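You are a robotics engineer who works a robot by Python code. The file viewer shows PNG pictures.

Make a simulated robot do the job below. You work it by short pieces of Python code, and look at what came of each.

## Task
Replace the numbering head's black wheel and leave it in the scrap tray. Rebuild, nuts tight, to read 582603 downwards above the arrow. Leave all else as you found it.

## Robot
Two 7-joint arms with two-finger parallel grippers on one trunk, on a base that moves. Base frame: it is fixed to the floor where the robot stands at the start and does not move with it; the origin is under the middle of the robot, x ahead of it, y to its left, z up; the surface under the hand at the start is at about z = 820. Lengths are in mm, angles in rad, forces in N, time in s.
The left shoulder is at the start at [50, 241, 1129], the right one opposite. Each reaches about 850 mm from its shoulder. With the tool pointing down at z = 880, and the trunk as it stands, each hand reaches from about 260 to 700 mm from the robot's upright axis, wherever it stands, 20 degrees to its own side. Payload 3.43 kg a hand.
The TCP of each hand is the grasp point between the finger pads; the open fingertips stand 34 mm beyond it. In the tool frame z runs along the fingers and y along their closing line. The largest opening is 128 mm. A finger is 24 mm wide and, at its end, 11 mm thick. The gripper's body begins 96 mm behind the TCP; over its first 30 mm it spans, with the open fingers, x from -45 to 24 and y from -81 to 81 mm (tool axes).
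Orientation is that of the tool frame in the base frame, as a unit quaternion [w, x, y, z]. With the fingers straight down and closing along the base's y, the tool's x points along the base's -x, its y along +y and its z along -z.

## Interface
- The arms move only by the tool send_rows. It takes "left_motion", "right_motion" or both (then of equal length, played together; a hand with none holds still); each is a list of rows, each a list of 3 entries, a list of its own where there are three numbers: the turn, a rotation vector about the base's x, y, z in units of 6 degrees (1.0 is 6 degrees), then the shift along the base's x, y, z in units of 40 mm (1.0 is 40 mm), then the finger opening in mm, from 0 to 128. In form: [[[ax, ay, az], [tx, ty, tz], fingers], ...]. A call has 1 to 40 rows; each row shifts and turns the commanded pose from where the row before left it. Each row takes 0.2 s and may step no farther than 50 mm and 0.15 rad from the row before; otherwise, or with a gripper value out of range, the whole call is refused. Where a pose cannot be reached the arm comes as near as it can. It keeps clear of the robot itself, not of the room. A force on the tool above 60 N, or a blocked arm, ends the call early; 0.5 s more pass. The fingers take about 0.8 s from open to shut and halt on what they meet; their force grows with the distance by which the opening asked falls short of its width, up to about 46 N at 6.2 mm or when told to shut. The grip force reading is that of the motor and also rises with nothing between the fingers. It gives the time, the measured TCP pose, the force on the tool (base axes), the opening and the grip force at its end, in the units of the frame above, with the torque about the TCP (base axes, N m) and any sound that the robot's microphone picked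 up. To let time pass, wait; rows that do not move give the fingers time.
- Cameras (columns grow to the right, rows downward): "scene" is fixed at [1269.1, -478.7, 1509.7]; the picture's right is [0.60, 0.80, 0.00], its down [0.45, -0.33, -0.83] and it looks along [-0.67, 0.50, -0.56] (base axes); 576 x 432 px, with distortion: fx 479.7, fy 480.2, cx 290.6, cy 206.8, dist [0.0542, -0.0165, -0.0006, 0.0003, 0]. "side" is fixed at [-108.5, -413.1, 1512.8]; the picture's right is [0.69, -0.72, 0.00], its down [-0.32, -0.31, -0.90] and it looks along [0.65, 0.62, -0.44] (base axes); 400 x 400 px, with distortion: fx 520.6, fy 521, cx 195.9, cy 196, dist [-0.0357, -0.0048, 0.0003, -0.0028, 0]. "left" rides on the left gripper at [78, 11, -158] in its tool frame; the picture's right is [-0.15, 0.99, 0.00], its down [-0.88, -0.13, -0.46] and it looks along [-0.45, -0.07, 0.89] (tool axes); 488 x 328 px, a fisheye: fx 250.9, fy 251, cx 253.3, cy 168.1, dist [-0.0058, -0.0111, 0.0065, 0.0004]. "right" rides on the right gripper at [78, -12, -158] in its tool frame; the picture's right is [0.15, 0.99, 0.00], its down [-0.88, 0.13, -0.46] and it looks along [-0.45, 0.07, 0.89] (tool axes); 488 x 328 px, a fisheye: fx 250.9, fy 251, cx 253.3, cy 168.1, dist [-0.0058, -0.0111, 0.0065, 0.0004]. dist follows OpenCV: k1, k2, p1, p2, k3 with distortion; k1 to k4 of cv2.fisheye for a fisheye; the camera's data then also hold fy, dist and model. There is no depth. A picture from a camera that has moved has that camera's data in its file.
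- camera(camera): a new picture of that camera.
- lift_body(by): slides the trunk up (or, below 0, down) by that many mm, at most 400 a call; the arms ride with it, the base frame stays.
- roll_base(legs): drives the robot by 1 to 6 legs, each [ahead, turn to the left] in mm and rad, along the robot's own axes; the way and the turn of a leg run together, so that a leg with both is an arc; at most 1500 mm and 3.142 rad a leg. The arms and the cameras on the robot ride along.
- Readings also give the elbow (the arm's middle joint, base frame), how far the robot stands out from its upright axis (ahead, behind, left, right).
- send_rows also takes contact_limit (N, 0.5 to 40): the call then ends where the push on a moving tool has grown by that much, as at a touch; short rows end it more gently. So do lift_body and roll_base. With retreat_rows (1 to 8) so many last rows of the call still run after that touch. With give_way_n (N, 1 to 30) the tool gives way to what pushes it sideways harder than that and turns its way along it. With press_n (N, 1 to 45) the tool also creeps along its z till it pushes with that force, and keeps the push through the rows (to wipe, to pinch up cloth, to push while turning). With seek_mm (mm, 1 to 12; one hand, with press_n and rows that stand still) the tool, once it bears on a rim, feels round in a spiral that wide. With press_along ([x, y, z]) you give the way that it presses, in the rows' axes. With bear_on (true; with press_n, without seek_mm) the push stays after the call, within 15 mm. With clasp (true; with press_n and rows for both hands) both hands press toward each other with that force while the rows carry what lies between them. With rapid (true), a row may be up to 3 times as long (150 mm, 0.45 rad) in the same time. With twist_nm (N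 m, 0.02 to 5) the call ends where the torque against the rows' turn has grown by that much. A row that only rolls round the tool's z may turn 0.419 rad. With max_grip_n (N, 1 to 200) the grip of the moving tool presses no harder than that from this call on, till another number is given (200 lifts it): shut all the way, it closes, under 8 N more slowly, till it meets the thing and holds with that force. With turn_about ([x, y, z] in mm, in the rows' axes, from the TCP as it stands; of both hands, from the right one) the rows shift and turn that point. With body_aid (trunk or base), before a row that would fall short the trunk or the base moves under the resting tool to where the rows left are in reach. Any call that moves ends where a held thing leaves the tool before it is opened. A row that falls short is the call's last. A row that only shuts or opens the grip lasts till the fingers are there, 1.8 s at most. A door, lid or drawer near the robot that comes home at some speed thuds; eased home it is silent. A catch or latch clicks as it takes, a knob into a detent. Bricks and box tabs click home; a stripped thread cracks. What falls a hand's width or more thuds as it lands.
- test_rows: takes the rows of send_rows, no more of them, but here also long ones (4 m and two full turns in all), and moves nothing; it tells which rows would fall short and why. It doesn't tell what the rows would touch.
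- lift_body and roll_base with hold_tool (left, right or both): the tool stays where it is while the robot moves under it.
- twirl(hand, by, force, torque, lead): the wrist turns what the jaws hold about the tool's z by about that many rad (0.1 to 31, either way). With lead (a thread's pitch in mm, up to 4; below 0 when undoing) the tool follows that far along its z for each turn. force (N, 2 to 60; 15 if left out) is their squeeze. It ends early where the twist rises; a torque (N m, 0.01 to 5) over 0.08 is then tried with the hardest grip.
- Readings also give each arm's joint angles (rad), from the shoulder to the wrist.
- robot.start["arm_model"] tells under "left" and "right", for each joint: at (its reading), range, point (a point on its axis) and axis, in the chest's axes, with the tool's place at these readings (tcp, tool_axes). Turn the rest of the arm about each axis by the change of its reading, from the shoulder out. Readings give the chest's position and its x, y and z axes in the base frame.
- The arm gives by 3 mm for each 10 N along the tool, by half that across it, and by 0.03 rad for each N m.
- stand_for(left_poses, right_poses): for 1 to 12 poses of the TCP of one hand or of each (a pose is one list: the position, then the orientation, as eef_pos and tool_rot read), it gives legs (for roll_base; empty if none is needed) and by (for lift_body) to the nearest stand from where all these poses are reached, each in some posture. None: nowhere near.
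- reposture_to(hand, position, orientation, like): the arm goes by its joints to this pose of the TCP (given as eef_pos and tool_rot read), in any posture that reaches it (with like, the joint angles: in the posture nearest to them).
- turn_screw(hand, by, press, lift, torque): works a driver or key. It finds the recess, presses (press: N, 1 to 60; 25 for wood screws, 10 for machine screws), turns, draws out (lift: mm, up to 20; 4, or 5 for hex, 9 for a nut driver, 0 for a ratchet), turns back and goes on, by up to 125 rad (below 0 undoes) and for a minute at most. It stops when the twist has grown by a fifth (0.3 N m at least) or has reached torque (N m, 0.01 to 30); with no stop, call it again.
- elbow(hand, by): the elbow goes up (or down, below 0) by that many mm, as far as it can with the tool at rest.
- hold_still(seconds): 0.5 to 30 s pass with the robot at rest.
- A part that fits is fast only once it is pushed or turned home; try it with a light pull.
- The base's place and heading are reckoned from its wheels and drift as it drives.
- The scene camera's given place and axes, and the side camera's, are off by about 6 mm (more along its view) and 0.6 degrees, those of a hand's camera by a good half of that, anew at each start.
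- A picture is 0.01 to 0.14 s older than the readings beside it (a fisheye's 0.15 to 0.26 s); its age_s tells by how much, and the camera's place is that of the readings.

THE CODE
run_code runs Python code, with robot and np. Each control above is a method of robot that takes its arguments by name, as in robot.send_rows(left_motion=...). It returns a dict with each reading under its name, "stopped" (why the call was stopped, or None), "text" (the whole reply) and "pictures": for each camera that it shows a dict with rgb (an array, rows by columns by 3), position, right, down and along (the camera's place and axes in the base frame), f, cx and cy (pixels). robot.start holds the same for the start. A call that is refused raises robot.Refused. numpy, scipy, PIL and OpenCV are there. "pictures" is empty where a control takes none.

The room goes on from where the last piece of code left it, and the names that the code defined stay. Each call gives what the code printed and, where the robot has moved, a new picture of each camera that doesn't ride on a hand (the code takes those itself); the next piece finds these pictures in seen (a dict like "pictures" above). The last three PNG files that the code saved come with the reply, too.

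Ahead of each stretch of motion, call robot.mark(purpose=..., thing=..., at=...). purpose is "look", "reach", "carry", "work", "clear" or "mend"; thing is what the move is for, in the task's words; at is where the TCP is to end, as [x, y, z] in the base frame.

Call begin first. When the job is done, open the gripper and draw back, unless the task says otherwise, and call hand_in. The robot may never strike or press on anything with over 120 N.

Request:
begin()

```text
The code runs in /workdir/runs/start0.
t: 0.0
left_eef_pos: [430.2, 443.9, 1133.7]
left_tool_rot: [-0.001, -0.001, 1.0, 0.0]
left_force: [0.1, -0.6, -0.7]
left_torque: [0.03, -0.02, 0.0]
left_grip_width: 128.0
left_finger_force: 0.1
left_joint angles: [-0.346, 2.265, 0.478, 1.391, 2.204, -1.71, 0.155]
left_elbow: [137.5, 474.2, 1315.8]
right_eef_pos: [371.9, 27.3, 1107.5]
right_tool_rot: [0.0, 0.001, 1.0, 0.0]
right_force: [0.0, 0.0, -0.9]
right_torque: [-0.04, 0.0, 0.0]
right_grip_width: 127.8
right_finger_force: 0.1
right_joint angles: [2.007, 0.122, -1.389, 1.518, -1.138, 1.81, -1.655]
right_elbow: [327.2, -259.1, 1262.8]
trunk travel left (down, up): [-300.0, 101.0]
robot x, y, heading: [-1.2, 3.3, -0.001]
stands out: [476.0, 280.0, 543.0, 318.0]
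chest position: [0.1, -0.6, 1129.1]
chest axes: [[1.0, 0.0, 0.0], [0.0, 1.0, 0.0], [0.0, 0.0, 1.0]]
at 0 s; pictures: scene, side
```

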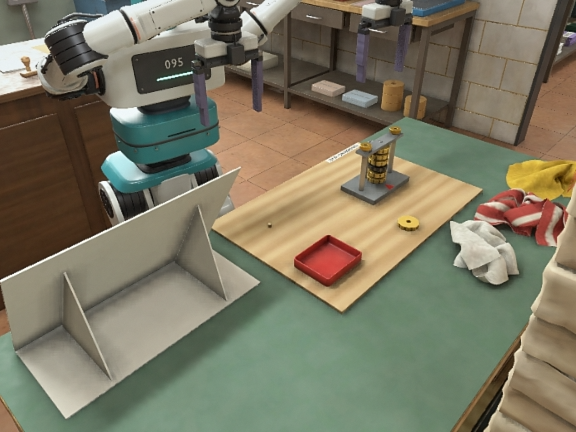

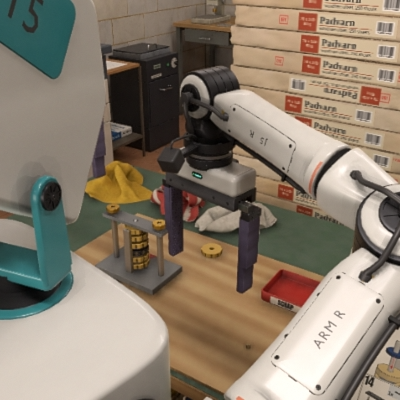

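```python
import numpy as np, cv2
from PIL import Image
print(robot.start.keys())
print(robot.start['arm_model'])
pics={}
for c in ['scene','side','left','right']:
    r=robot.camera(camera=c)
    p=r['pictures'][c]; pics[c]=p
    print(c,{k:v for k,v in p.items() if k!='rgb'})
def save(img,name,scale=1,box=None):
    if box is not None:
        x0,y0,x1,y1=box; img=img[y0:y1,x0:x1]
    if scale!=1: img=cv2.resize(img,None,fx=scale,fy=scale,interpolation=cv2.INTER_CUBIC)
    Image.fromarray(img).save(name)
save(pics['scene']['rgb'],'a.png',6,(300,110,450,250))
save(pics['side']['rgb'],'b.png',6,(85,185,240,310))
save(np.vstack([pics['left']['rgb'],pics['right']['rgb']]),'c.png',2)
```

```text
dict_keys(['stopped', 'text', 't', 'left_eef_pos', 'left_tool_rot', 'left_force', 'left_torque', 'left_grip_width', 'left_finger_force', 'left_joint angles', 'left_elbow', 'right_eef_pos', 'right_tool_rot', 'right_force', 'right_torque', 'right_grip_width', 'right_finger_force', 'right_joint angles', 'right_elbow', 'trunk travel left (down, up)', 'robot x, y, heading', 'stands out', 'chest position', 'chest axes', 'pictures', 'arm_model'])
{'left': {'at': [-0.34523, 2.26526, 0.47857, 1.39103, 2.20453, -1.71042, 0.15551], 'range': [[-1.15192, 2.96706], [-0.40143, 2.56563], [-2.56563, 2.56563], [0.03491, 2.51327], [-2.86234, 2.86234], [-2.00713, 2.00713], [-3.00197, 3.00197]], 'point': [[50.0, 176.7, 0.0], [50.0, 241.1, 0.0], [70.1, 312.6, 56.0], [136.2, 473.5, 187.3], [231.0, 475.0, 212.5], [430.6, 443.9, 241.0], [430.6, 443.9, 186.0]], 'axis': [[0.0, -1.0, 0.0], [0.941, 0.0, -0.3384], [-0.2165, -0.7684, -0.6022], [0.2025, 0.568, -0.7977], [-0.9784, 0.1525, -0.1398], [-0.1539, -0.9881, -0.0004], [-0.0007, -0.0003, 1.0]], 'slides': [False, False, False, False, False, False, False], 'tcp':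 [430.7, 444.0, 5.0], 'tool_axes': [[-1.0, -0.001, -0.0007], [-0.001, 1.0, 0.0003], [0.0007, 0.0003, -1.0]]}, 'right': {'at': [2.0073, 0.12287, -1.38911, 1.51756, -1.13778, 1.80956, -1.65387], 'range': [[-1.15192, 2.96706], [-0.40143, 2.56563], [-2.56563, 2.56563], [0.03491, 2.51327], [-2.86234, 2.86234], [-2.00713, 2.00713], [-3.00197, 3.00197]], 'point': [[50.0, -176.8, 0.0], [50.0, -241.2, 0.0], [133.6, -252.6, 39.0], [329.5, -259.6, 134.3], [355.2, -170.2, 165.2], [371.6, 27.3, 213.5], [371.6, 27.4, 158.5]], 'axis': [[0.0, -1.0, 0.0], [0.4227, 0.0, -0.9063], [0.8994, -0.1226, 0.4195], [-0.4358, -0.1794, 0.882], [0.0807, 0.9682, 0.2368], [-0.9965, 0.083, 0.0001], [-0.0001, 0.0003, -1.0]], 'slides': [False, False, False, False, False, False, False], 'tcp': [371.6, 27.4, -22.5], 'tool_axes': [[-1.0, 0.0001, 0.0001], [0.0001, 1.0, 0.0003], [-0.0001, 0.0003, -1.0]]}}
scene {'position': array([1269.1, -478.7, 1509.7]), 'right': array([0.5979, 0.8016, 0.    ]), 'down': array([ 0.4455, -0.3323, -0.8313]), 'along': array([-0.6664,  0.497 , -0.5558]), 'f': 479.7, 'cx': 290.6, 'cy': 206.8, 'fy': 480.2, 'dist': array([ 0.0542, -0.0165, -0.0006,  0.0003,  0.    ]), 'model': 'radial', 'age_s': 0.101}
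side {'position': array([-108.5, -413.1, 1512.8]), 'right': array([ 0.6944, -0.7196,  0.    ]), 'down': array([-0.3179, -0.3068, -0.8971]), 'along': array([ 0.6456,  0.6229, -0.4418]), 'f': 520.6, 'cx': 195.9, 'cy': 196.0, 'fy': 521.0, 'dist': array([-0.0357, -0.0048,  0.0003, -0.0028,  0.    ]), 'model': 'radial', 'age_s': 0.088}
left {'position': array([ 353.9,  456.8, 1292.6]), 'right': array([0.1446, 0.9895, 0.    ]), 'down': array([ 0.8806, -0.1288,  0.4559]), 'along': array([ 0.4511, -0.0659, -0.89  ]), 'f': 250.9, 'cx': 253.3, 'cy': 168.1, 'fy': 251.0, 'dist': array([-0.0058, -0.0111,  0.0065,  0.0004]), 'model': 'fisheye', 'age_s': 0.178}
right {'position': array([ 294.5,   15.9, 1264.2]), 'right': array([-0.1478,  0.989 , -0.    ]), 'down': array([0.8801, 0.1315, 0.4562]), 'along': array([ 0.4512,  0.0674, -0.8898]), 'f': 250.9, 'cx': 253.3, 'cy': 168.1, 'fy': 251.0, 'dist': array([-0.0058, -0.0111,  0.0065,  0.0004]), 'model': 'fisheye', 'age_s': 0.227}
at 0 s; pictures: a.png, b.png, c.png
```

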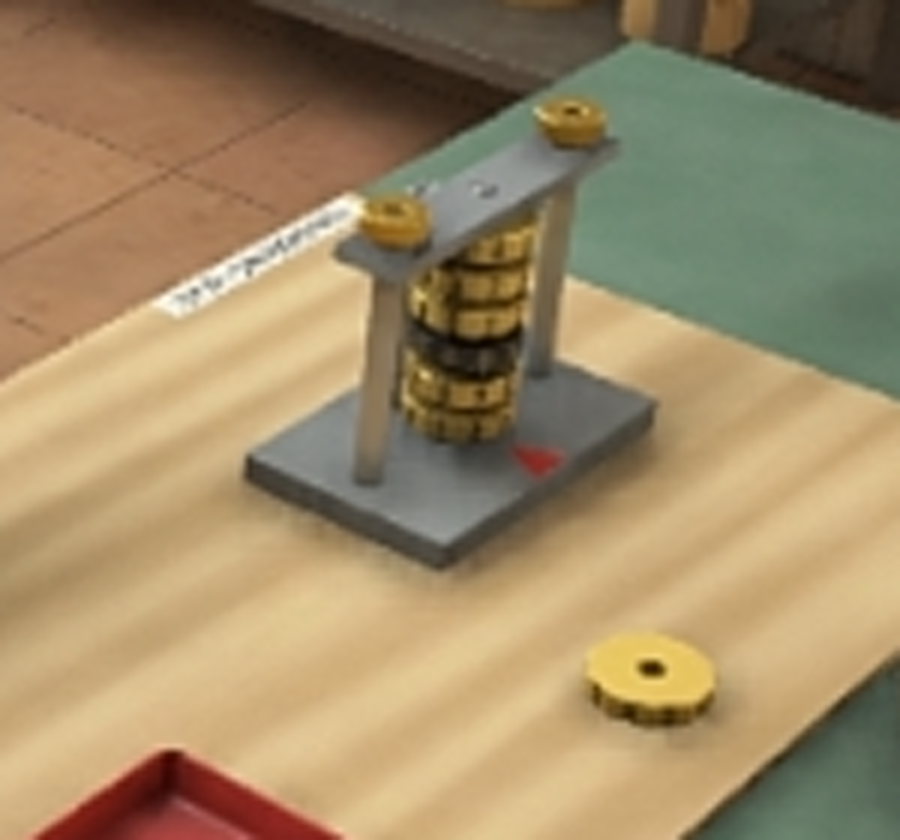

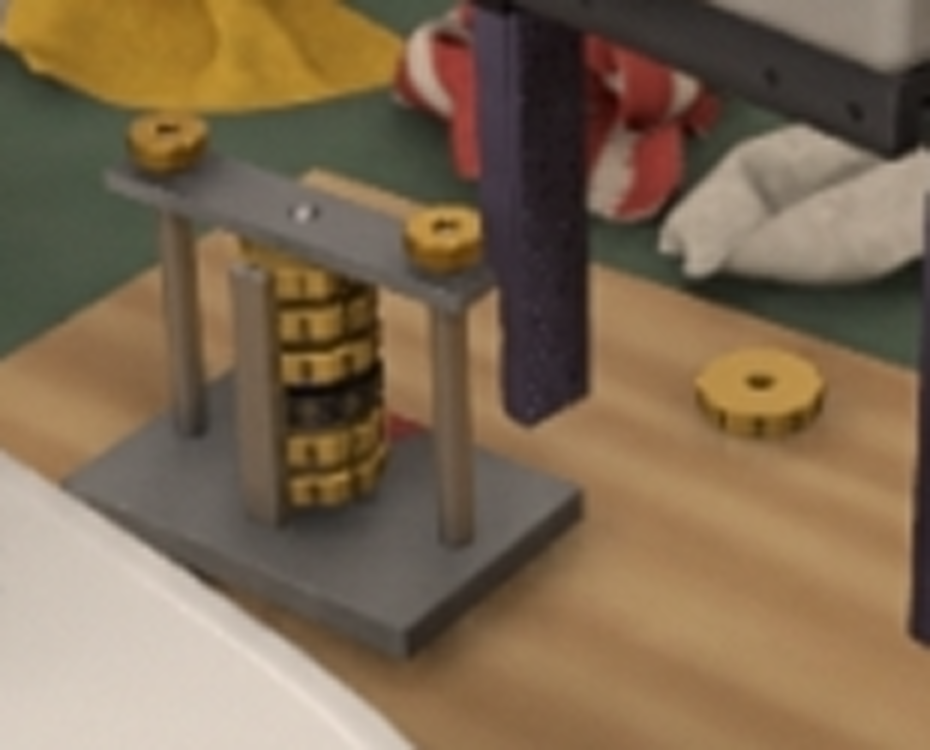

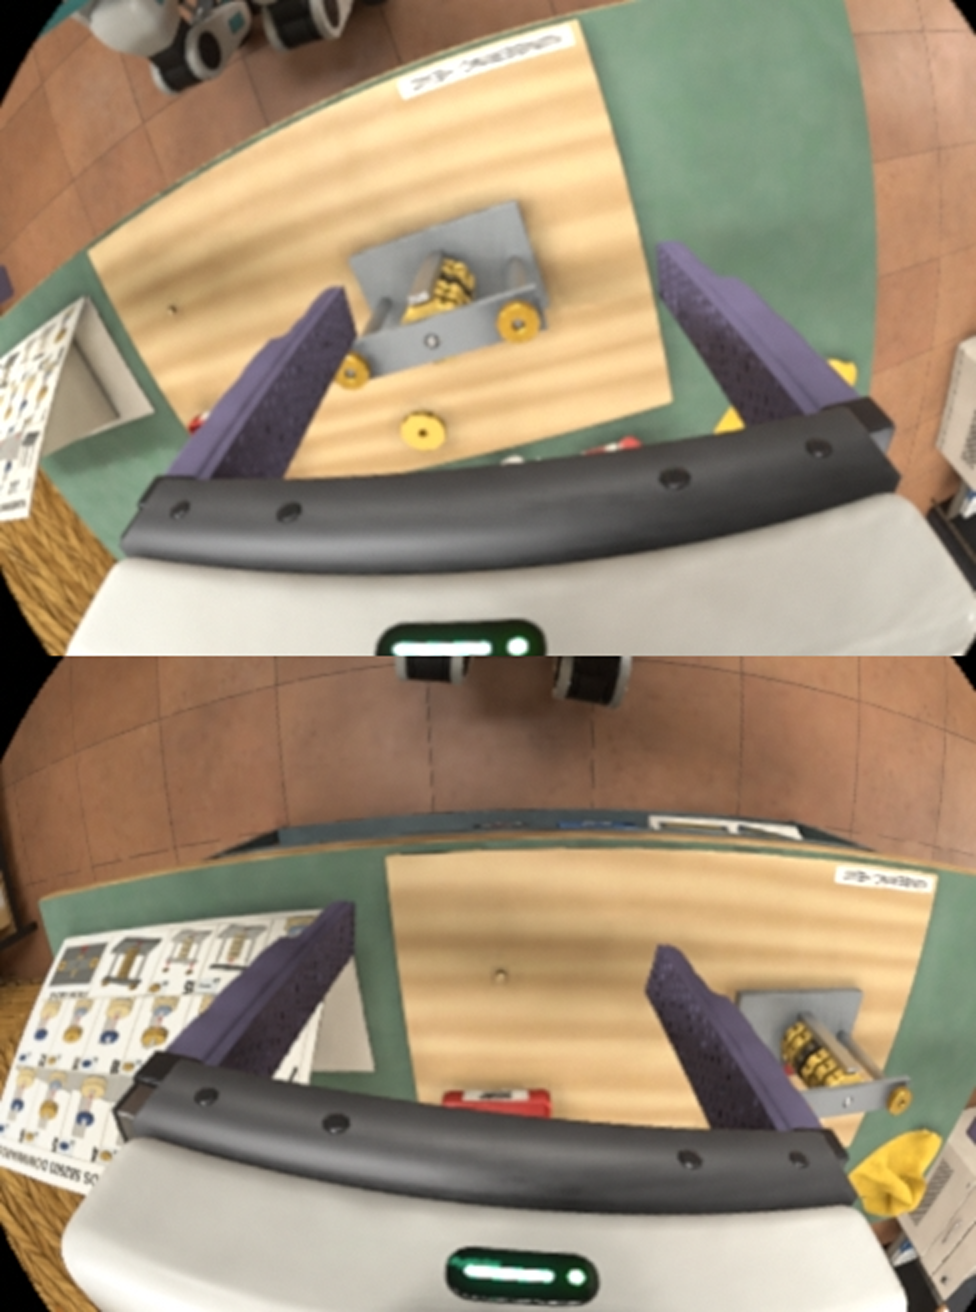

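```python
from scipy.spatial.transform import Rotation as Rot
def ray(p,u,v):
    K=np.array([[p['f'],0,p['cx']],[0,p['fy'],p['cy']],[0,0,1.]])
    pt=np.array([[[u,v]]],float)
    if p['model']=='fisheye': xy=cv2.fisheye.undistortPoints(pt,K,np.array(p['dist'],float))[0,0]
    else: xy=cv2.undistortPoints(pt,K,np.array(p['dist'],float))[0,0]
    d=xy[0]*np.array(p['right'])+xy[1]*np.array(p['down'])+np.array(p['along'])
    return np.array(p['position'],float),d/np.linalg.norm(d)
def proj(p,X):
    X=np.atleast_2d(np.array(X,float))-p['position']
    c=np.stack([X@p['right'],X@p['down'],X@p['along']],1)
    K=np.array([[p['f'],0,p['cx']],[0,p['fy'],p['cy']],[0,0,1.]])
    if p['model']=='fisheye':
        r=np.hypot(c[:,0],c[:,1]); th=np.arctan2(r,c[:,2]); k=p['dist']
        td=th*(1+k[0]*th**2+k[1]*th**4+k[2]*th**6+k[3]*th**8)
        s=td/np.maximum(r,1e-9)
        return np.stack([p['f']*c[:,0]*s+p['cx'],p['fy']*c[:,1]*s+p['cy']],1)
    x=c[:,0]/c[:,2]; y=c[:,1]/c[:,2]; k1,k2,p1,p2,k3=p['dist']; r2=x*x+y*y
    m=1+k1*r2+k2*r2**2+k3*r2**3
    xd=x*m+2*p1*x*y+p2*(r2+2*x*x); yd=y*m+p1*(r2+2*y*y)+2*p2*x*y
    return np.stack([p['f']*xd+p['cx'],p['fy']*yd+p['cy']],1)
def onz(p,u,v,z):
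    o,d=ray(p,u,v); return o+d*(z-o[2])/d[2]
def tri(obs):
    A=np.zeros((3,3));b=np.zeros(3);rs=[]
    for p,u,v in obs:
        o,d=ray(p,u,v); M=np.eye(3)-np.outer(d,d); A+=M;b+=M@o; rs.append((o,M))
    X=np.linalg.solve(A,b)
    return X,[round(float(np.linalg.norm(M@(X-o))),1) for o,M in rs]
def rect(p,origin,ex,ey,w,h,s=4):
    # plane resample: origin top-left, ex right, ey down, mm; s px per mm
    us,vs=np.meshgrid((np.arange(int(w*s))+.5)/s,(np.arange(int(h*s))+.5)/s)
    X=np.array(origin,float)+us.reshape(-1,1)*np.array(ex,float)+vs.reshape(-1,1)*np.array(ey,float)
    uv=proj(p,X).astype(np.float32)
    return cv2.remap(p['rgb'],uv[:,0].reshape(us.shape),uv[:,1].reshape(us.shape),cv2.INTER_CUBIC)
np.set_printoptions(precision=2,suppress=True)
S,D,L,R=pics['scene'],pics['side'],pics['left'],pics['right']
def sc(x,y): return (S,300+(x+.5)/6-.5,110+(y+.5)/6-.5)
def sd(x,y): return (D,85+(x+.5)/6-.5,185+(y+.5)/6-.5)
def lf(x,y): return (L,(x+.5)/2-.5,(y+.5)/2-.5)
def rt(x,y): return (R,(x+.5)/2-.5,(y-656+.5)/2-.5)
print('nutR',tri([sc(392,210),sd(445,226),lf(351,371)]))
print('nutL',tri([sc(571,110),sd(167,130),lf(518,324),rt(901,1100)]))
print('shaft',tri([sc(484,187),sd(305,212),lf(432,341),rt(848,1102)]))
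print('spare',tri([sc(651,668),sd(760,381),lf(423,432)]))
print('ball',tri([(S,269,225),(D,247,347),lf(172,310),rt(500,976)]))
print('basecorner near-right',tri([sc(247,458),sd(407,628),lf(351,258),rt(738,993)]))
print('basecorner far-right',tri([sc(440,545),sd(582,492)]))
print('arrow',onz(*sc(535,460),835))
for nm,uv in dict(tl=(240,168),tr=(2,280),bl=(213,230),br=(14,350),ff=(260,283),fr=(66,418)).items(): print(nm,onz(S,*uv,820))
save(np.ascontiguousarray(R['rgb'][100:290,0:200][::-1,::-1]),'a.png',5)
save(L['rgb'],'b.png',6,(160,90,290,240))
save(S['rgb'],'c.png',2)
```

```text
nutR (array([524.49, 308.94, 978.96]), [3.5, 2.3, 3.6])
nutL (array([501.61, 438.58, 979.31]), [3.6, 3.3, 4.5, 2.3])
shaft (array([513.79, 373.94, 965.71]), [3.0, 2.7, 3.3, 1.0])
spare (array([688.58, 307.42, 843.08]), [2.9, 2.3, 3.3])
ball (array([493.67,  36.48, 834.66]), [1.5, 2.8, 0.1, 3.2])
basecorner near-right (array([475.05, 282.4 , 844.64]), [2.6, 3.9, 4.1, 2.9])
basecorner far-right (array([578.65, 294.97, 849.48]), [0.3, 0.3])
arrow [538.58 396.25 835.  ]
tl [188.96 141.34 820.  ]
tr [ 303.08 -506.05  820.  ]
bl [410.92 -71.93 820.  ]
br [ 514.67 -525.49  820.  ]
ff [633.23 -84.21 820.  ]
fr [ 704.68 -490.25  820.  ]
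at 0 s; pictures: a.png, b.png, c.png
```

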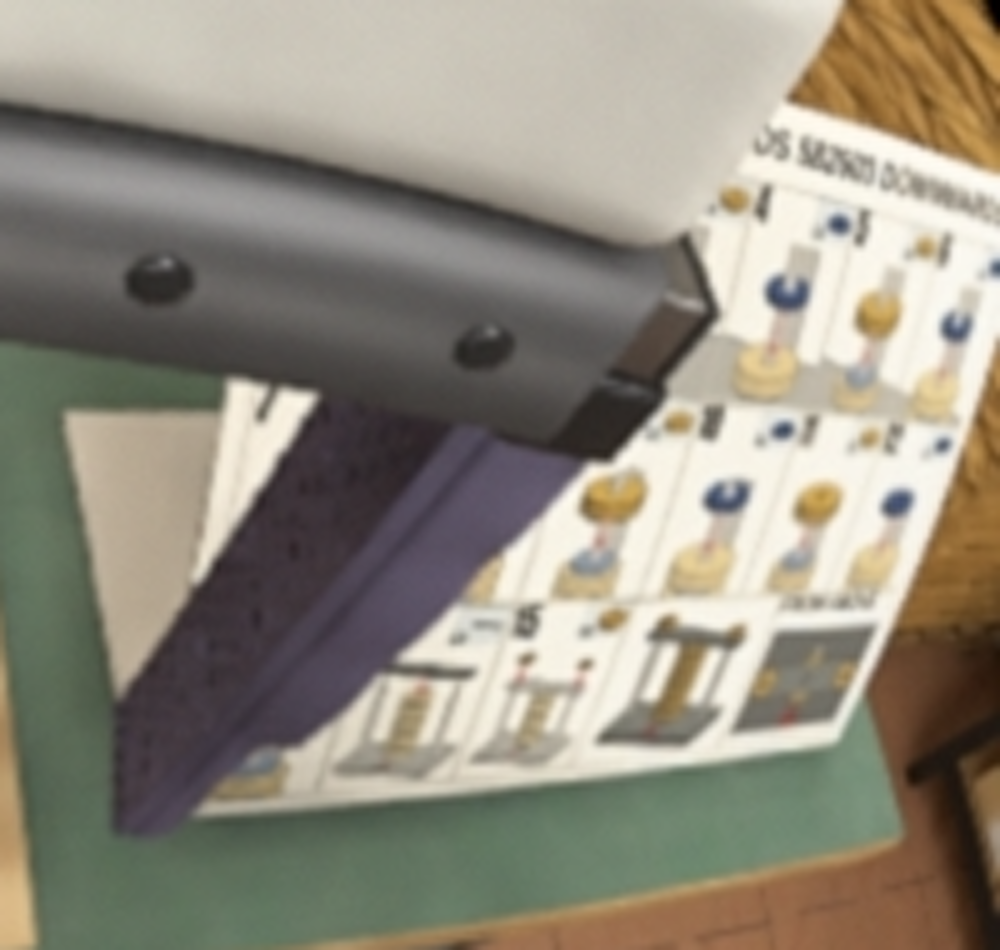

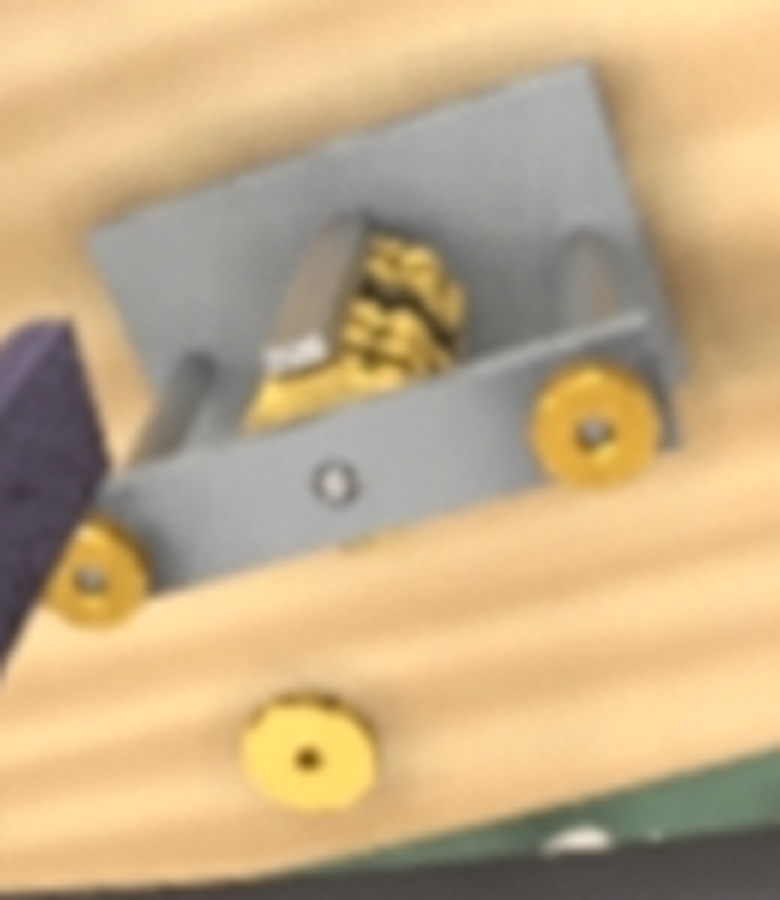

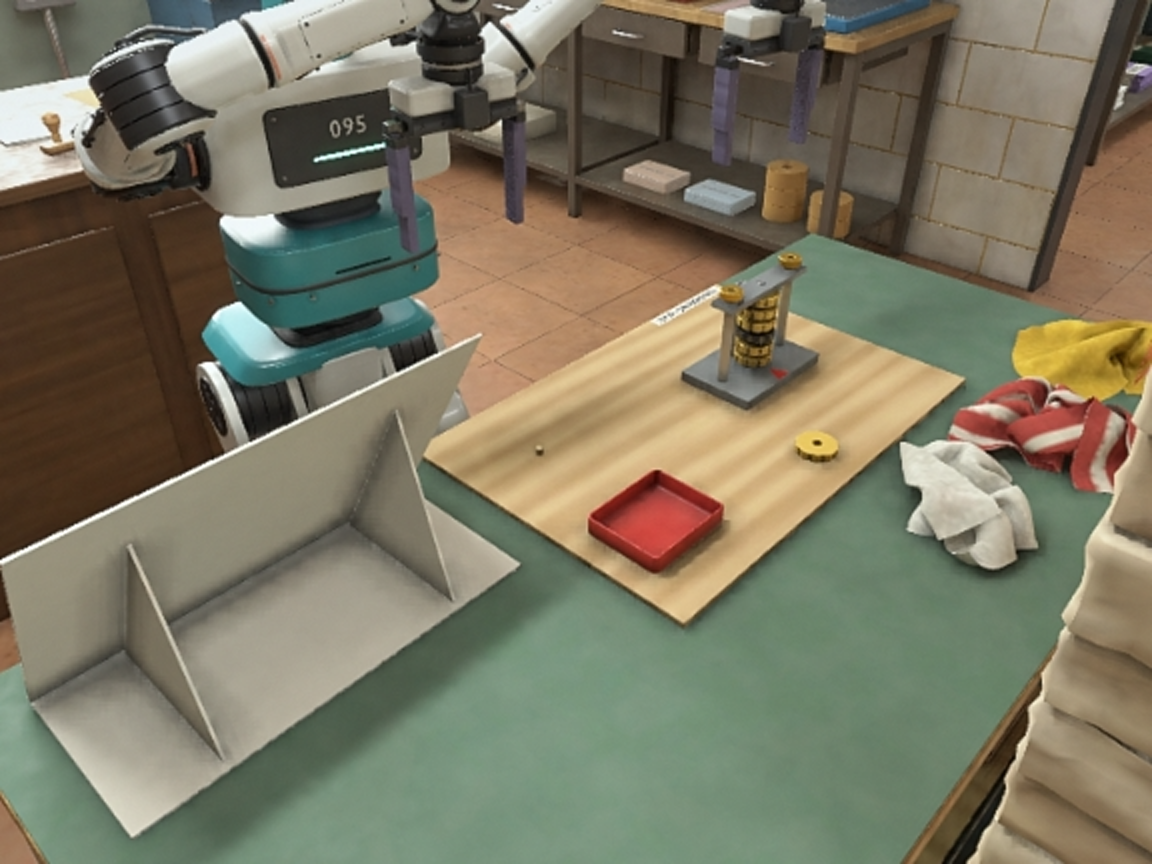

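```python
TL=tri([(S,240,168),lf(24,518)]);print(TL)
BR=tri([(S,15,351),(R,32.6,140.5)]);print(BR)
BL=tri([(S,213,228),lf(86,298)]);print(BL)
st=dict(robot.start)
def q2R(q): return Rot.from_quat([q[1],q[2],q[3],q[0]])
def R2q(r):
    q=r.as_quat(); return [q[3],q[0],q[1],q[2]]
DOWN=q2R([0,0,1,0])
cmd={h:[np.array(st[h+'_eef_pos'],float),q2R(st[h+'_tool_rot']),128.] for h in ['left','right']}
def camfor(hand,pos,rot):
    p=dict(pics[hand]); M=rot.as_matrix()
    M0=q2R(st[hand+'_tool_rot']).as_matrix(); p0=np.array(st[hand+'_eef_pos'])
    for k in ['right','down','along']: p[k]=M@M0.T@np.array(pics[hand][k])
    p['position']=np.array(pos)+M@M0.T@(np.array(pics[hand]['position'])-p0)
    return p
tl,br,bl=TL[0],BR[0],BL[0]; tr=tl+br-bl
ex=(br-bl)/np.linalg.norm(br-bl); ey=(bl-tl); ey-=ex*(ey@ex); print(np.linalg.norm(br-bl),np.linalg.norm(ey)); ey/=np.linalg.norm(ey)
nrm=np.cross(ey,ex); print(ex,ey,nrm,(tl+br)/2)
for pos,tilt in [([400,-315,1010],45),([420,-310,1020],45),([410,-315,1030],40)]:
    rot=Rot.from_euler('z',13-8.5,degrees=True)*Rot.from_euler('y',-tilt,degrees=True)*DOWN
    p=camfor('right',pos,rot)
    tip=np.array(pos)+rot.apply([0,0,34])
    print(pos,tilt,p['position'],proj(p,[tl,tr,br,bl,(tl+tr)/2,(bl+br)/2]).round().tolist(),'tip dist',(tip-tl)@nrm)
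```

```text
(array([ 600.58,  -99.73, 1088.32]), [5.5, 5.5])
(array([ 522.81, -523.83,  823.59]), [0.7, 0.7])
(array([446.06, -89.01, 854.93]), [1.2, 1.2])
442.65344678963913 279.34210761687956
[ 0.17 -0.98 -0.07] [-0.54 -0.03 -0.84] [-0.82 -0.18  0.54] [ 561.7  -311.78  955.96]
[400, -315, 1010] 45 [ 235.9  -339.51 1066.09] [[353.0, 267.0], [103.0, 217.0], [119.0, 54.0], [413.0, 99.0], [220.0, 248.0], [262.0, 63.0]] tip dist 129.76172346802434
[420, -310, 1020] 45 [ 255.9  -334.51 1076.09] [[358.0, 261.0], [98.0, 210.0], [116.0, 41.0], [417.0, 85.0], [218.0, 241.0], [262.0, 47.0]] tip dist 117.74019118942891
[410, -315, 1030] 40 [ 251.4  -339.07 1100.3 ] [[358.0, 266.0], [100.0, 217.0], [123.0, 52.0], [409.0, 92.0], [220.0, 248.0], [262.0, 59.0]] tip dist 133.01330016892393
at 0 s; pictures: none, as the robot has not moved
```

```python
from scipy.spatial.transform import Slerp
last=dict(st)
def pose(h): return np.array(last[h+'_eef_pos'],float),q2R(last[h+'_tool_rot'])
def upd(r):
    global last
    last={**last,**{k:v for k,v in r.items() if k!='pictures'}}
    return r
def show(h,r=None):
    r=r or last
    p,q=pose(h); e=(q*DOWN.inv()).as_rotvec(degrees=True)
    print(h,'t',r['t'],'pos',p,'rot',e,'F',r[h+'_force'],'T',r[h+'_torque'],'w',r[h+'_grip_width'],'gf',r[h+'_finger_force'],'stop',r.get('stopped'))
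def mkrows(p0,r0,g0,wps,v=40.,w=0.13,rad=25.,ease=True,n=None):
    # wps: list of (pos,rot,grip); corners are rounded; returns rows
    P=[np.array(p0,float)];Q=[r0];G=[g0]
    for p,q,g in wps:
        P.append(P[-1] if p is None else np.array(p,float));Q.append(Q[-1] if q is None else q);G.append(G[-1] if g is None else g)
    T=[0]
    for i in range(1,len(P)):
        T.append(T[-1]+max(np.linalg.norm(P[i]-P[i-1])/v,(Q[i]*Q[i-1].inv()).magnitude()/w,1e-3))
    T=np.array(T);P=np.array(P);sl=Slerp(T,Rot.concatenate(Q))
    def lin(t): return np.array([np.interp(t,T,P[:,k]) for k in range(3)])
    def pos(t):
        for i in range(1,len(T)-1):
            h=min(rad/v,(T[i]-T[i-1])/2,(T[i+1]-T[i])/2)
            if h>0 and abs(t-T[i])<h:
                a,b=lin(T[i]-h),lin(T[i]+h);s=(t-T[i]+h)/(2*h)
                return (1-s)**2*a+2*s*(1-s)*P[i]+s*s*b
        return lin(t)
    N=n or max(1,int(np.ceil(T[-1]+(1.5 if ease and T[-1]>1 else 0))))
    ws=np.ones(N)
    if ease and N>=3:
        ws[0]=ws[-1]=.45
        if N>=6: ws[1]=ws[-2]=.8
    ts=np.minimum(np.cumsum(ws)/ws.sum()*T[-1],T[-1])
    rows=[];pp,qq=P[0],Q[0]
    for t in ts:
        p=pos(t);q=sl([t])[0]
        rows.append([((q*qq.inv()).as_rotvec(degrees=True)/6).tolist(),((p-pp)/40).tolist(),float(np.clip(np.interp(t,T,G),0,128))])
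        pp,qq=p,q
    return rows,P[-1],Q[-1],G[-1]
def go(h,wps,v=40.,w=0.13,rad=25.,ease=True,n=None,test=False,still=0,quiet=False,**kw):
    p0,r0,g0=cmd[h]
    rows,p,q,g=mkrows(p0,r0,g0,wps,v,w,rad,ease,n)
    rows+= [[[0,0,0],[0,0,0],float(g)]]*still
    if test:
        r=robot.test_rows(**{h+'_motion':rows}); print(len(rows),r['text']); return r
    r=upd(robot.send_rows(**{h+'_motion':rows},**kw))
    if r['stopped'] or any(k in kw for k in ['press_n','give_way_n']):
        pm,qm=pose(h); cmd[h]=[pm,qm,g]
    else: cmd[h]=[p,q,g]
    if not quiet: show(h)
    return r
def cam(c):
    return robot.camera(camera=c)['pictures'][c]
def yaw(a): return Rot.from_euler('z',a,degrees=True)*DOWN
rot=Rot.from_euler('z',5,degrees=True)*Rot.from_euler('y',-46,degrees=True)*DOWN
pos=np.array([465,-325,1065.])
p=camfor('right',pos,rot);print(p['position'],proj(p,[tl,tr,br,bl,(tl+tr)/2,(bl+br)/2]).round().tolist(),(pos+rot.apply([0,0,34])-tl)@nrm)
go('right',[(pos,rot,0)],test=True)
```

```text
[ 300.17 -351.02 1118.19] [[382.0, 230.0], [100.0, 177.0], [130.0, -2.0], [436.0, 47.0], [234.0, 208.0], [284.0, 1.0]] 107.45457504395638
11 every row is in reach
at 0 s; pictures: scene, side
```

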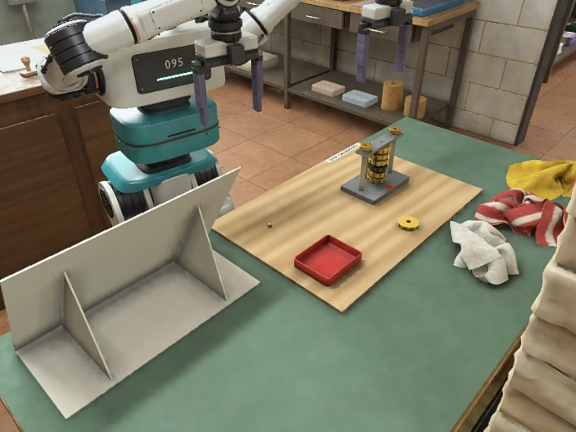

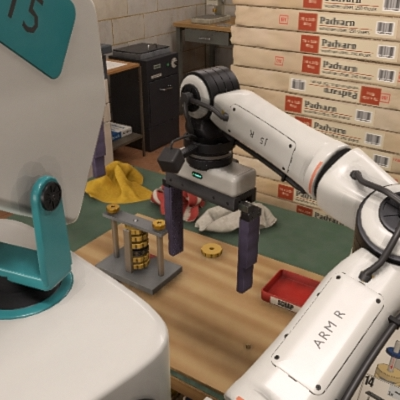

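```python
rot=Rot.from_euler('z',5,degrees=True)*Rot.from_euler('y',-44,degrees=True)*DOWN
pos=np.array([460,-322,1060.])
robot.mark(purpose='look',thing='instruction sheet for the numbering head',at=pos.tolist())
go('right',[(pos,rot,0)])
P1=cam('right')
save(np.ascontiguousarray(P1['rgb'][::-1,::-1]),'a.png',3)
print(last['right_elbow'],last['right_joint angles'])
```

```text
right t 2.7 pos [ 460.5 -322.  1058.4] rot [  2.   -44.21   4.94] F [-0.6, 0.1, -0.1] T [-0.05, -0.03, -0.02] w 0.0 gf 34.7 stop None
[96.9, -548.9, 1144.6] [1.852, 1.47, -1.464, 2.313, -1.826, 1.278, -2.34]
at 3 s; pictures: scene, side, a.png
```

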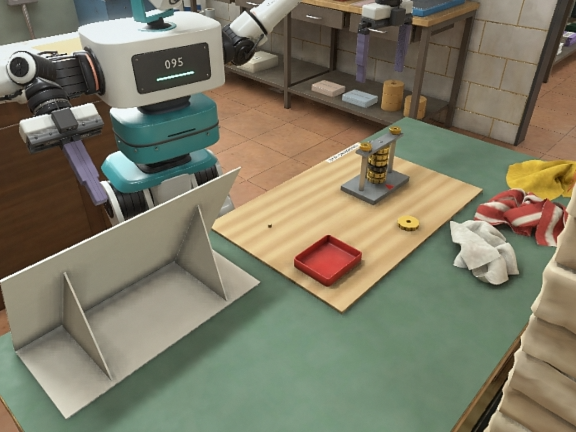

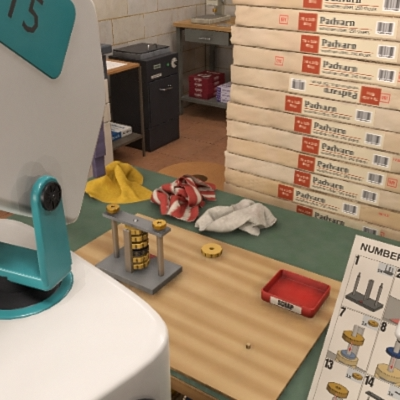

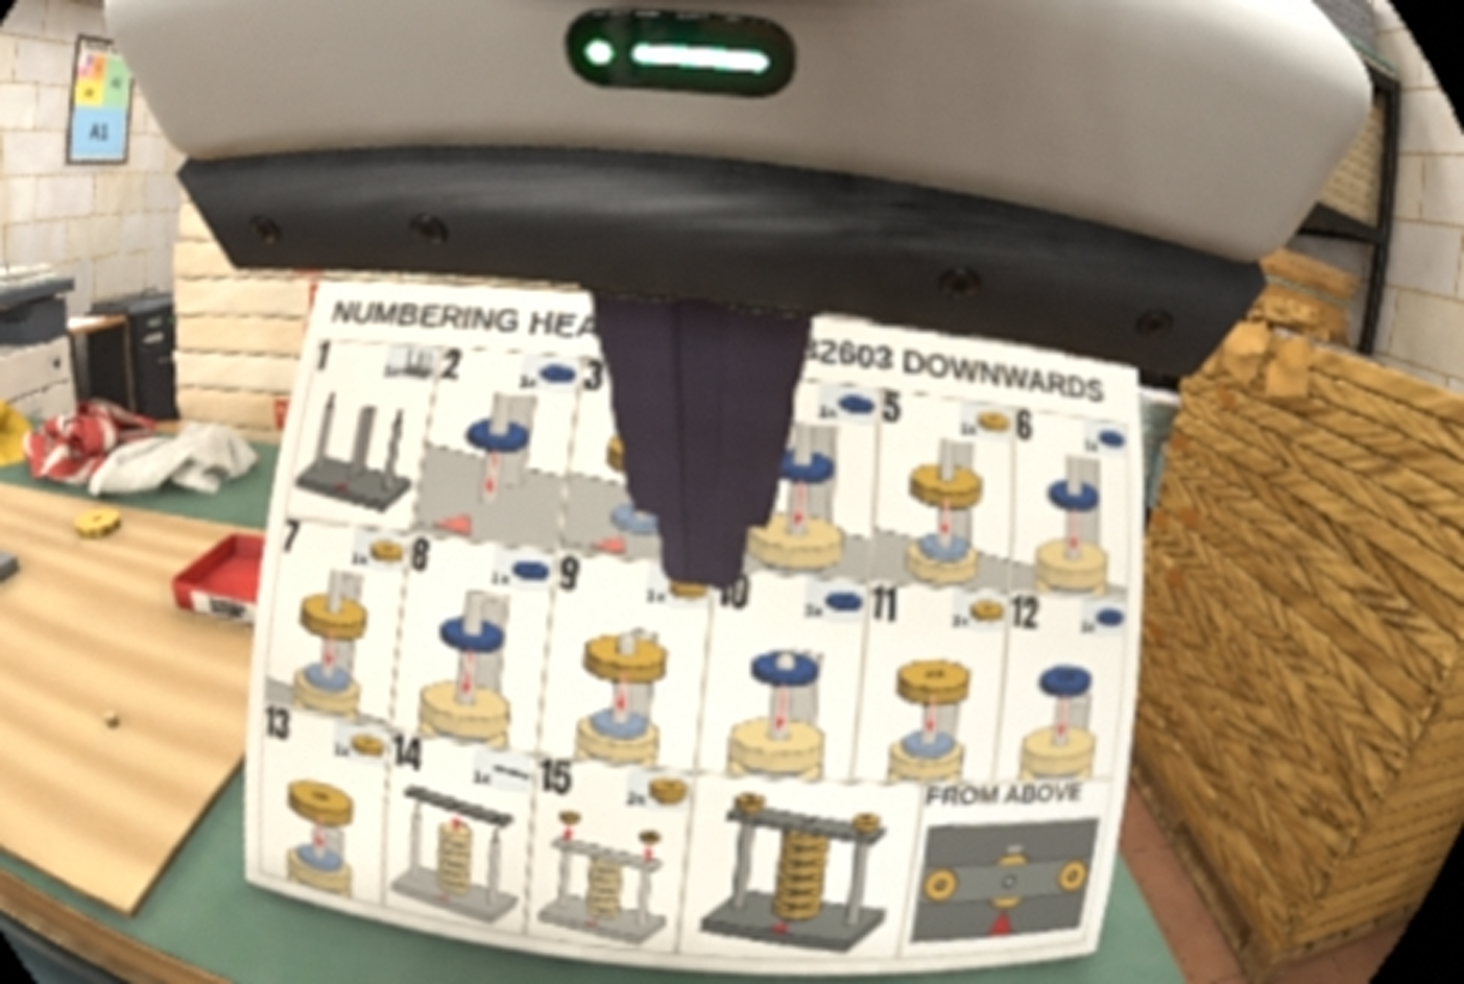

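```python
for u,v in [(300,853),(390,845),(600,838),(800,848),(900,862)]: print('edge',onz(*rt(u,v),820))
for u,v in [(388,857),(936,877)]: print('board',onz(*rt(u,v),828))
print('board',onz(*lf(88,252),828),onz(*lf(579,20),828),onz(*lf(672,402),828),onz(S,343,312,828),onz(S,483,190,828))
for z in [100,200,300,500,750]: print('shelf',z,onz(*rt(550,810),z),onz(*rt(280,830),z))
for z in [50,100]: print('wheels',onz(*rt(430,682),z),onz(*rt(590,703),z))
print('tray',[onz(S,u,v,855) for u,v in [(328,235),(362,256),(328,277),(294,259)]])
q=R2q(yaw(10))
for P in [[[689,307,866],[689,307,1000],[514,374,1060]],[[689,307,866],[670,80,900],[514,374,1060]]]:
    print(robot.stand_for(left_poses=[list(p)+q for p in P])['text'])
save(R['rgb'],'a.png',3,(0,0,488,150))
save(seen['side']['rgb'],'b.png',3)
```

```text
edge [ 402.42 -165.16  820.  ]
edge [387.27 -77.1  820.  ]
edge [353.93 108.69 820.  ]
edge [316.29 314.43 820.  ]
edge [291.65 461.23 820.  ]
board [396.79 -76.35 828.  ]
board [290.16 524.8  828.  ]
board [393.59 -84.96 828.  ] [287.03 530.94 828.  ] [702.02 600.63 828.  ] [803.2   -5.66 828.  ] [694.74 591.32 828.  ]
shelf 100 [405.47 131.8  100.  ] [ 521.99 -516.16  100.  ]
shelf 200 [395.94 121.84 200.  ] [ 502.45 -470.46  200.  ]
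shelf 300 [386.4  111.89 300.  ] [ 482.91 -424.76  300.  ]
shelf 500 [367.34  91.98 500.  ] [ 443.83 -333.36  500.  ]
shelf 750 [343.51  67.09 750.  ] [ 394.98 -219.1   750.  ]
wheels [ 136.77 -188.31   50.  ] [133.06 186.73  50.  ]
wheels [ 143.27 -179.9   100.  ] [139.71 179.69 100.  ]
tray [array([626.25, 106.  , 855.  ]), array([725.61, 115.99, 855.  ]), array([732.71,  15.23, 855.  ]), array([647.19,  -5.94, 855.  ])]
legs: [[75.0, 0.0], [0.0, -0.524]]
by: 0.0
legs: [[75.0, 0.0], [0.0, -0.524]]
by: 0.0
at 3 s; pictures: scene, side, a.png, b.png
```

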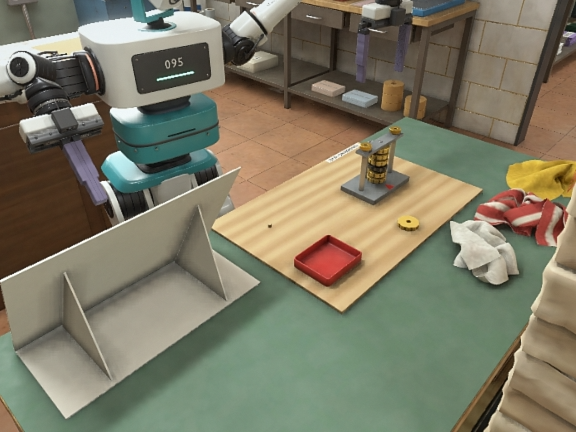

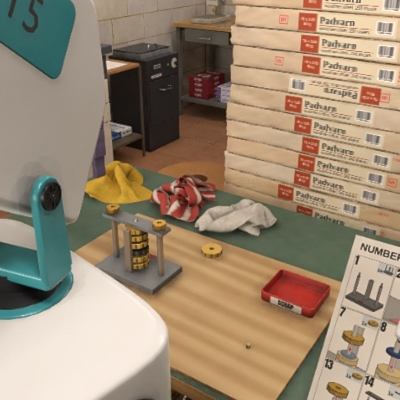

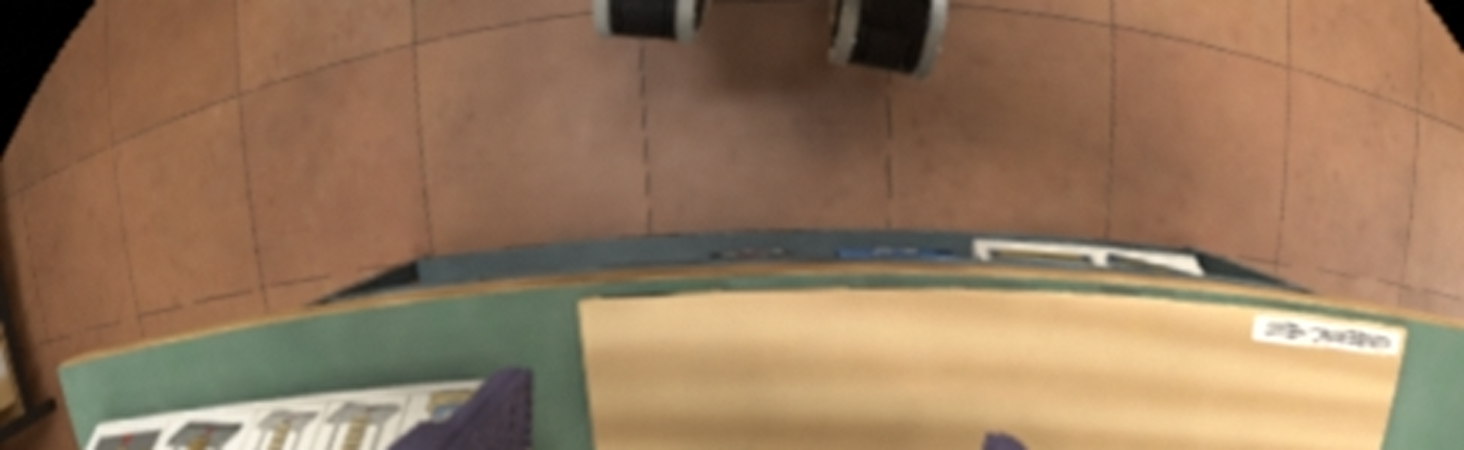

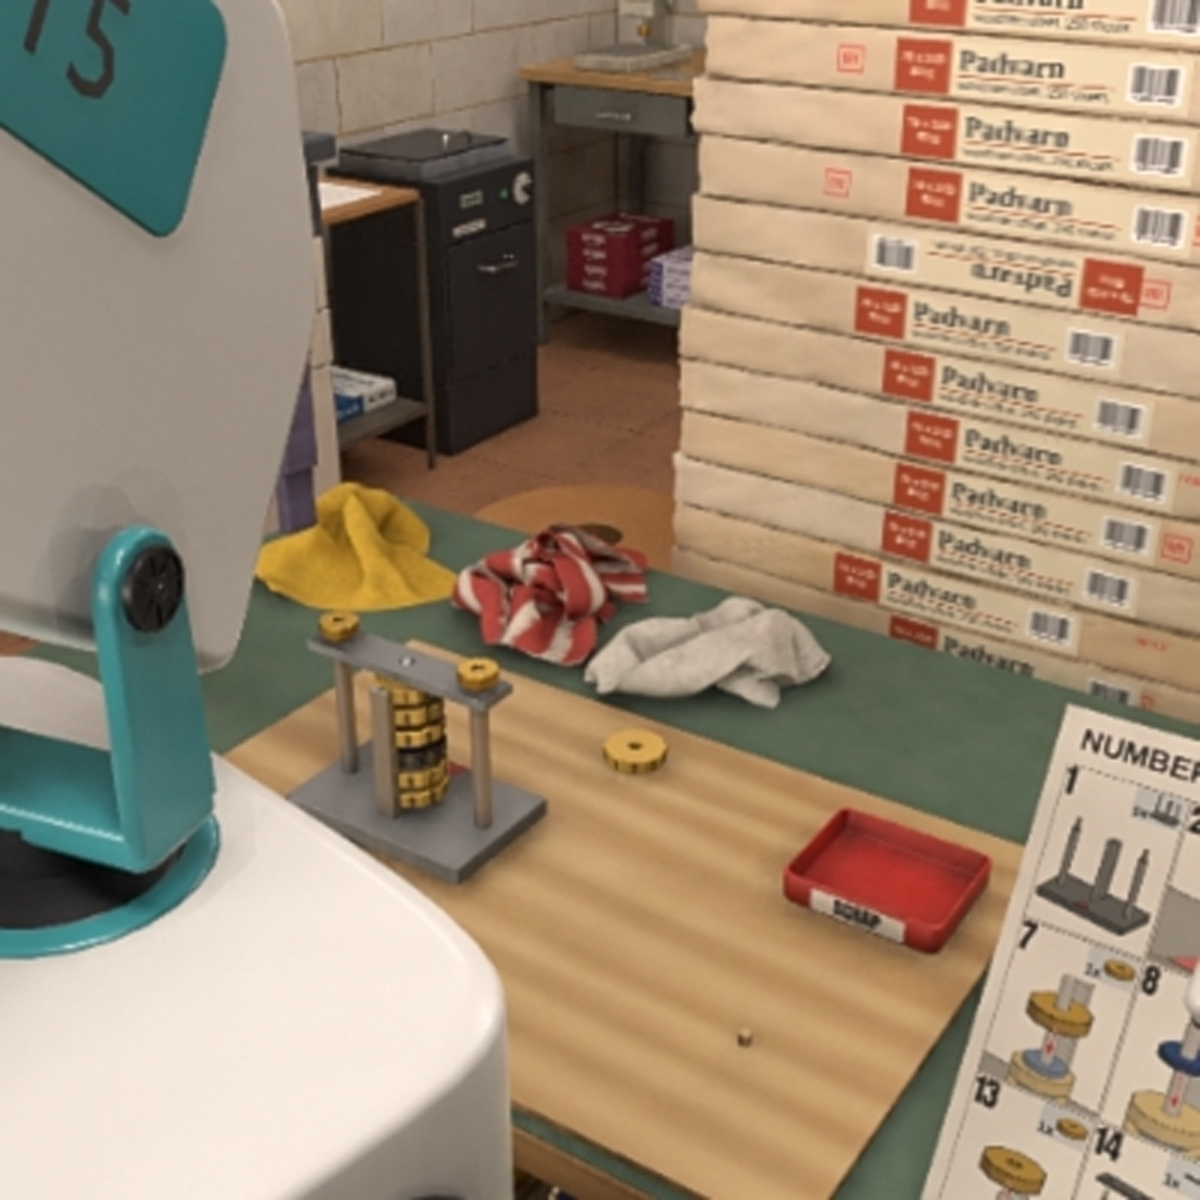

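```python
print('index bar top',tri([sd(252,272),(L,160+297/6-.4,90+355/6-.4)]))
O=np.array([514,374.]);A=np.array([np.cos(np.radians(10)),np.sin(np.radians(10)),0]);B=np.array([-A[1],A[0],0])
def box(x,y,z,n=5):
    return np.array([[a,b,c] for a in np.linspace(*x,3) for b in np.linspace(*y,n) for c in np.linspace(*z,n)])
hp=np.vstack([box((-12,12),(-22,22),(-96,34),8),box((-45,24),(-81,81),(-126,-96)),box((-45,45),(-81,81),(-170,-126)),box((45,110),(-42,18),(-200,-140)),box((-65,65),(-65,65),(-300,-170))])
mask=np.zeros((328,488),np.uint8)
poly=np.array([(0,984-60),(0,300),(230,300),(600,310),(650,600),(760,600),(830,335),(1200,410),(1464,300),(1464,880),(1360,984),(70,984)])/3.
cv2.fillPoly(mask,[np.round(np.array([487,327])-poly).astype(np.int32)],1); mask=cv2.erode(mask,np.ones((9,9),np.uint8),borderValue=0)
def clear(pos,rot):
    X=pos+rot.apply(hp); d=X[:,:2]-O; a=d@A[:2]; b=d@B[:2]
    dh=np.hypot(np.maximum(np.abs(a)-35,0),np.maximum(np.abs(b)-95,0))
    return min(dh.min(),(X[:,2]-835).min(),(1085-X[np.hypot(a,b)<200,2]).min())
best=[]
for az in [-134,-130,-126]:
  for rg in [150,160,170,180,190,200]:
    for cz in [900,920,940]:
      C=np.array([O[0]+rg*np.cos(np.radians(az)),O[1]+rg*np.sin(np.radians(az)),cz])
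      t=np.array([-np.sin(np.radians(az)),np.cos(np.radians(az)),0])
      pts=np.array([np.r_[O,z]+s*26*t for z in [850,900,950,1000] for s in [-1,0,1]])
      for hd in range(30,56,5):
        for tilt in [10,18,26]:
          for roll in [-30,-15,0,15,30]:
            rot=Rot.from_euler('z',az+180+hd,degrees=True)*Rot.from_euler('y',-(90-tilt),degrees=True)*DOWN*Rot.from_euler('z',roll,degrees=True)
            pos=C-rot.apply([78,-12,-158])
            c=clear(pos,rot)
            if c<25: continue
            uv=proj(camfor('right',pos,rot),pts).round().astype(int)
            if (uv<0).any() or (uv[:,0]>487).any() or (uv[:,1]>327).any() or not mask[uv[:,1],uv[:,0]].all(): continue
            best.append((rg,-round(c),az,cz,hd,tilt,roll,pos.round().tolist(),uv[[1,10]].tolist()))
best.sort()
for b in best[:25]: print(b)
```

```text
index bar top (array([486.89, 370.46, 951.59]), [1.6, 1.6])
at 3 s; pictures: none, as the robot has not moved
```

```python
best=[];cnt=[0,0,0]
for az in [-140,-134,-128,-122]:
  for rg in [160,180,200,220]:
    for cz in [885,905,925]:
      C=np.array([O[0]+rg*np.cos(np.radians(az)),O[1]+rg*np.sin(np.radians(az)),cz])
      t=np.array([-np.sin(np.radians(az)),np.cos(np.radians(az)),0])
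      pts=np.array([np.r_[O,z]+s*25*t for z in [852,900,950,990] for s in [-1,0,1]])
      for hd in range(25,56,5):
        for tilt in [5,12,20]:
          for roll in [-45,-30,-15,0,15,30,45]:
            rot=Rot.from_euler('z',az+180+hd,degrees=True)*Rot.from_euler('y',-(90-tilt),degrees=True)*DOWN*Rot.from_euler('z',roll,degrees=True)
            pos=C-rot.apply([78,-12,-158])
            X=pos+rot.apply(hp); d=X[:,:2]-O; a=d@A[:2]; b=d@B[:2]
            c=np.hypot(np.maximum(np.abs(a)-30,0),np.maximum(np.abs(b)-88,0)).min()
            cnt[0]+=1
            if c<25 or X[:,2].min()<850: continue
            cnt[1]+=1
            uv=proj(camfor('right',pos,rot),pts).round().astype(int)
            if (uv<0).any() or (uv[:,0]>487).any() or (uv[:,1]>327).any() or not mask[uv[:,1],uv[:,0]].all(): continue
            best.append((rg,-round(c),az,cz,hd,tilt,roll,pos.round().tolist(),uv[[1,10]].tolist(),X[:,2].min().round(),X[np.hypot(a,b)<200,2].max().round()))
best.sort();print(cnt,len(best))
for rg in [160,180,200]:
  for b in [b for b in best if b[0]==rg][:10]: print(b)
```

```text
[7056, 2527, 0] 54
(200, -27, -134, 885, 25, 5, 0, [417.0, 389.0, 949.0], [[143, 19], [135, 187]], np.float64(852.0), np.float64(1029.0))
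(200, -27, -128, 885, 25, 5, 0, [416.0, 379.0, 949.0], [[143, 19], [135, 187]], np.float64(852.0), np.float64(1029.0))
at 3 s; pictures: none, as the robot has not moved
```

```python
hp=np.vstack([box((-12,12),(-22,22),(-96,34),8),box((-45,24),(-81,81),(-126,-96)),box((-45,45),(-81,81),(-170,-126)),box((45,105),(-42,18),(-190,-140)),box((-60,60),(-60,60),(-300,-170))])
best=[]
for az in [-137,-134,-131,-128]:
  for rg in [170,180,190,200]:
    for cz in [890,900,910,920]:
      C=np.array([O[0]+rg*np.cos(np.radians(az)),O[1]+rg*np.sin(np.radians(az)),cz])
      t=np.array([-np.sin(np.radians(az)),np.cos(np.radians(az)),0])
      pts=np.array([np.r_[O,z]+s*22*t for z in [853,900,950,982] for s in [-1,0,1]])
      for hd in range(22,46,4):
        for tilt in [6,10,14,18]:
          for roll in [-20,-10,0,10,20]:
            rot=Rot.from_euler('z',az+180+hd,degrees=True)*Rot.from_euler('y',-(90-tilt),degrees=True)*DOWN*Rot.from_euler('z',roll,degrees=True)
            pos=C-rot.apply([78,-12,-158])
            X=pos+rot.apply(hp); d=X[:,:2]-O; a=d@A[:2]; b=d@B[:2]
            c=np.hypot(np.maximum(np.abs(a)-25,0),np.maximum(np.abs(b)-85,0)).min()
            if c<25 or X[:,2].min()<852: continue
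            uv=proj(camfor('right',pos,rot),pts).round().astype(int)
            if (uv<0).any() or (uv[:,0]>487).any() or (uv[:,1]>327).any() or not mask[uv[:,1],uv[:,0]].all(): continue
            best.append((rg,-round(c),az,cz,hd,tilt,roll,pos.round().tolist(),uv[[1,10]].tolist(),X[:,2].min().round(),X[np.hypot(a,b)<200,2].max().round()))
best.sort();print(len(best))
for rg in [170,180,190,200]:
  for b in [b for b in best if b[0]==rg][:8]: print(b)
```

```text
222
(190, -58, -137, 890, 42, 14, -10, [365.0, 417.0, 924.0], [[71, 10], [37, 189]], np.float64(855.0), np.float64(1041.0))
(190, -56, -134, 890, 42, 14, -10, [363.0, 409.0, 924.0], [[71, 10], [37, 189]], np.float64(855.0), np.float64(1041.0))
(190, -53, -131, 890, 42, 14, -10, [361.0, 402.0, 924.0], [[71, 10], [37, 189]], np.float64(855.0), np.float64(1041.0))
(190, -50, -128, 890, 42, 14, -10, [360.0, 393.0, 924.0], [[71, 10], [37, 189]], np.float64(855.0), np.float64(1041.0))
(190, -48, -137, 890, 42, 6, 0, [377.0, 410.0, 951.0], [[67, 13], [68, 190]], np.float64(861.0), np.float64(1032.0))
(190, -46, -134, 890, 42, 6, 0, [376.0, 403.0, 951.0], [[67, 13], [68, 190]], np.float64(861.0), np.float64(1032.0))
(190, -44, -137, 900, 30, 14, -10, [401.0, 416.0, 934.0], [[127, 11], [85, 181]], np.float64(865.0), np.float64(1051.0))
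(190, -44, -137, 910, 30, 18, -10, [401.0, 418.0, 932.0], [[128, 14], [81, 185]], np.float64(874.0), np.float64(1061.0))
(200, -67, -137, 890, 42, 14, -10, [357.0, 411.0, 924.0], [[70, 13], [38, 184]], np.float64(855.0), np.float64(1041.0))
(200, -66, -137, 900, 42, 18, -10, [358.0, 413.0, 922.0], [[72, 15], [33, 186]], np.float64(864.0), np.float64(1051.0))
(200, -64, -134, 890, 42, 14, -10, [356.0, 402.0, 924.0], [[70, 13], [38, 184]], np.float64(855.0), np.float64(1041.0))
(200, -63, -137, 890, 38, 14, -10, [369.0, 411.0, 924.0], [[87, 17], [53, 184]], np.float64(855.0), np.float64(1041.0))
(200, -63, -134, 900, 42, 18, -10, [356.0, 404.0, 922.0], [[72, 15], [33, 186]], np.float64(864.0), np.float64(1051.0))
(200, -62, -137, 900, 38, 18, -10, [370.0, 413.0, 922.0], [[89, 20], [49, 188]], np.float64(864.0), np.float64(1051.0))
(200, -61, -131, 890, 42, 14, -10, [354.0, 394.0, 924.0], [[70, 13], [38, 184]], np.float64(855.0), np.float64(1041.0))
(200, -60, -134, 890, 38, 14, -10, [368.0, 403.0, 924.0], [[87, 17], [53, 184]], np.float64(855.0), np.float64(1041.0))
at 3 s; pictures: none, as the robot has not moved
```

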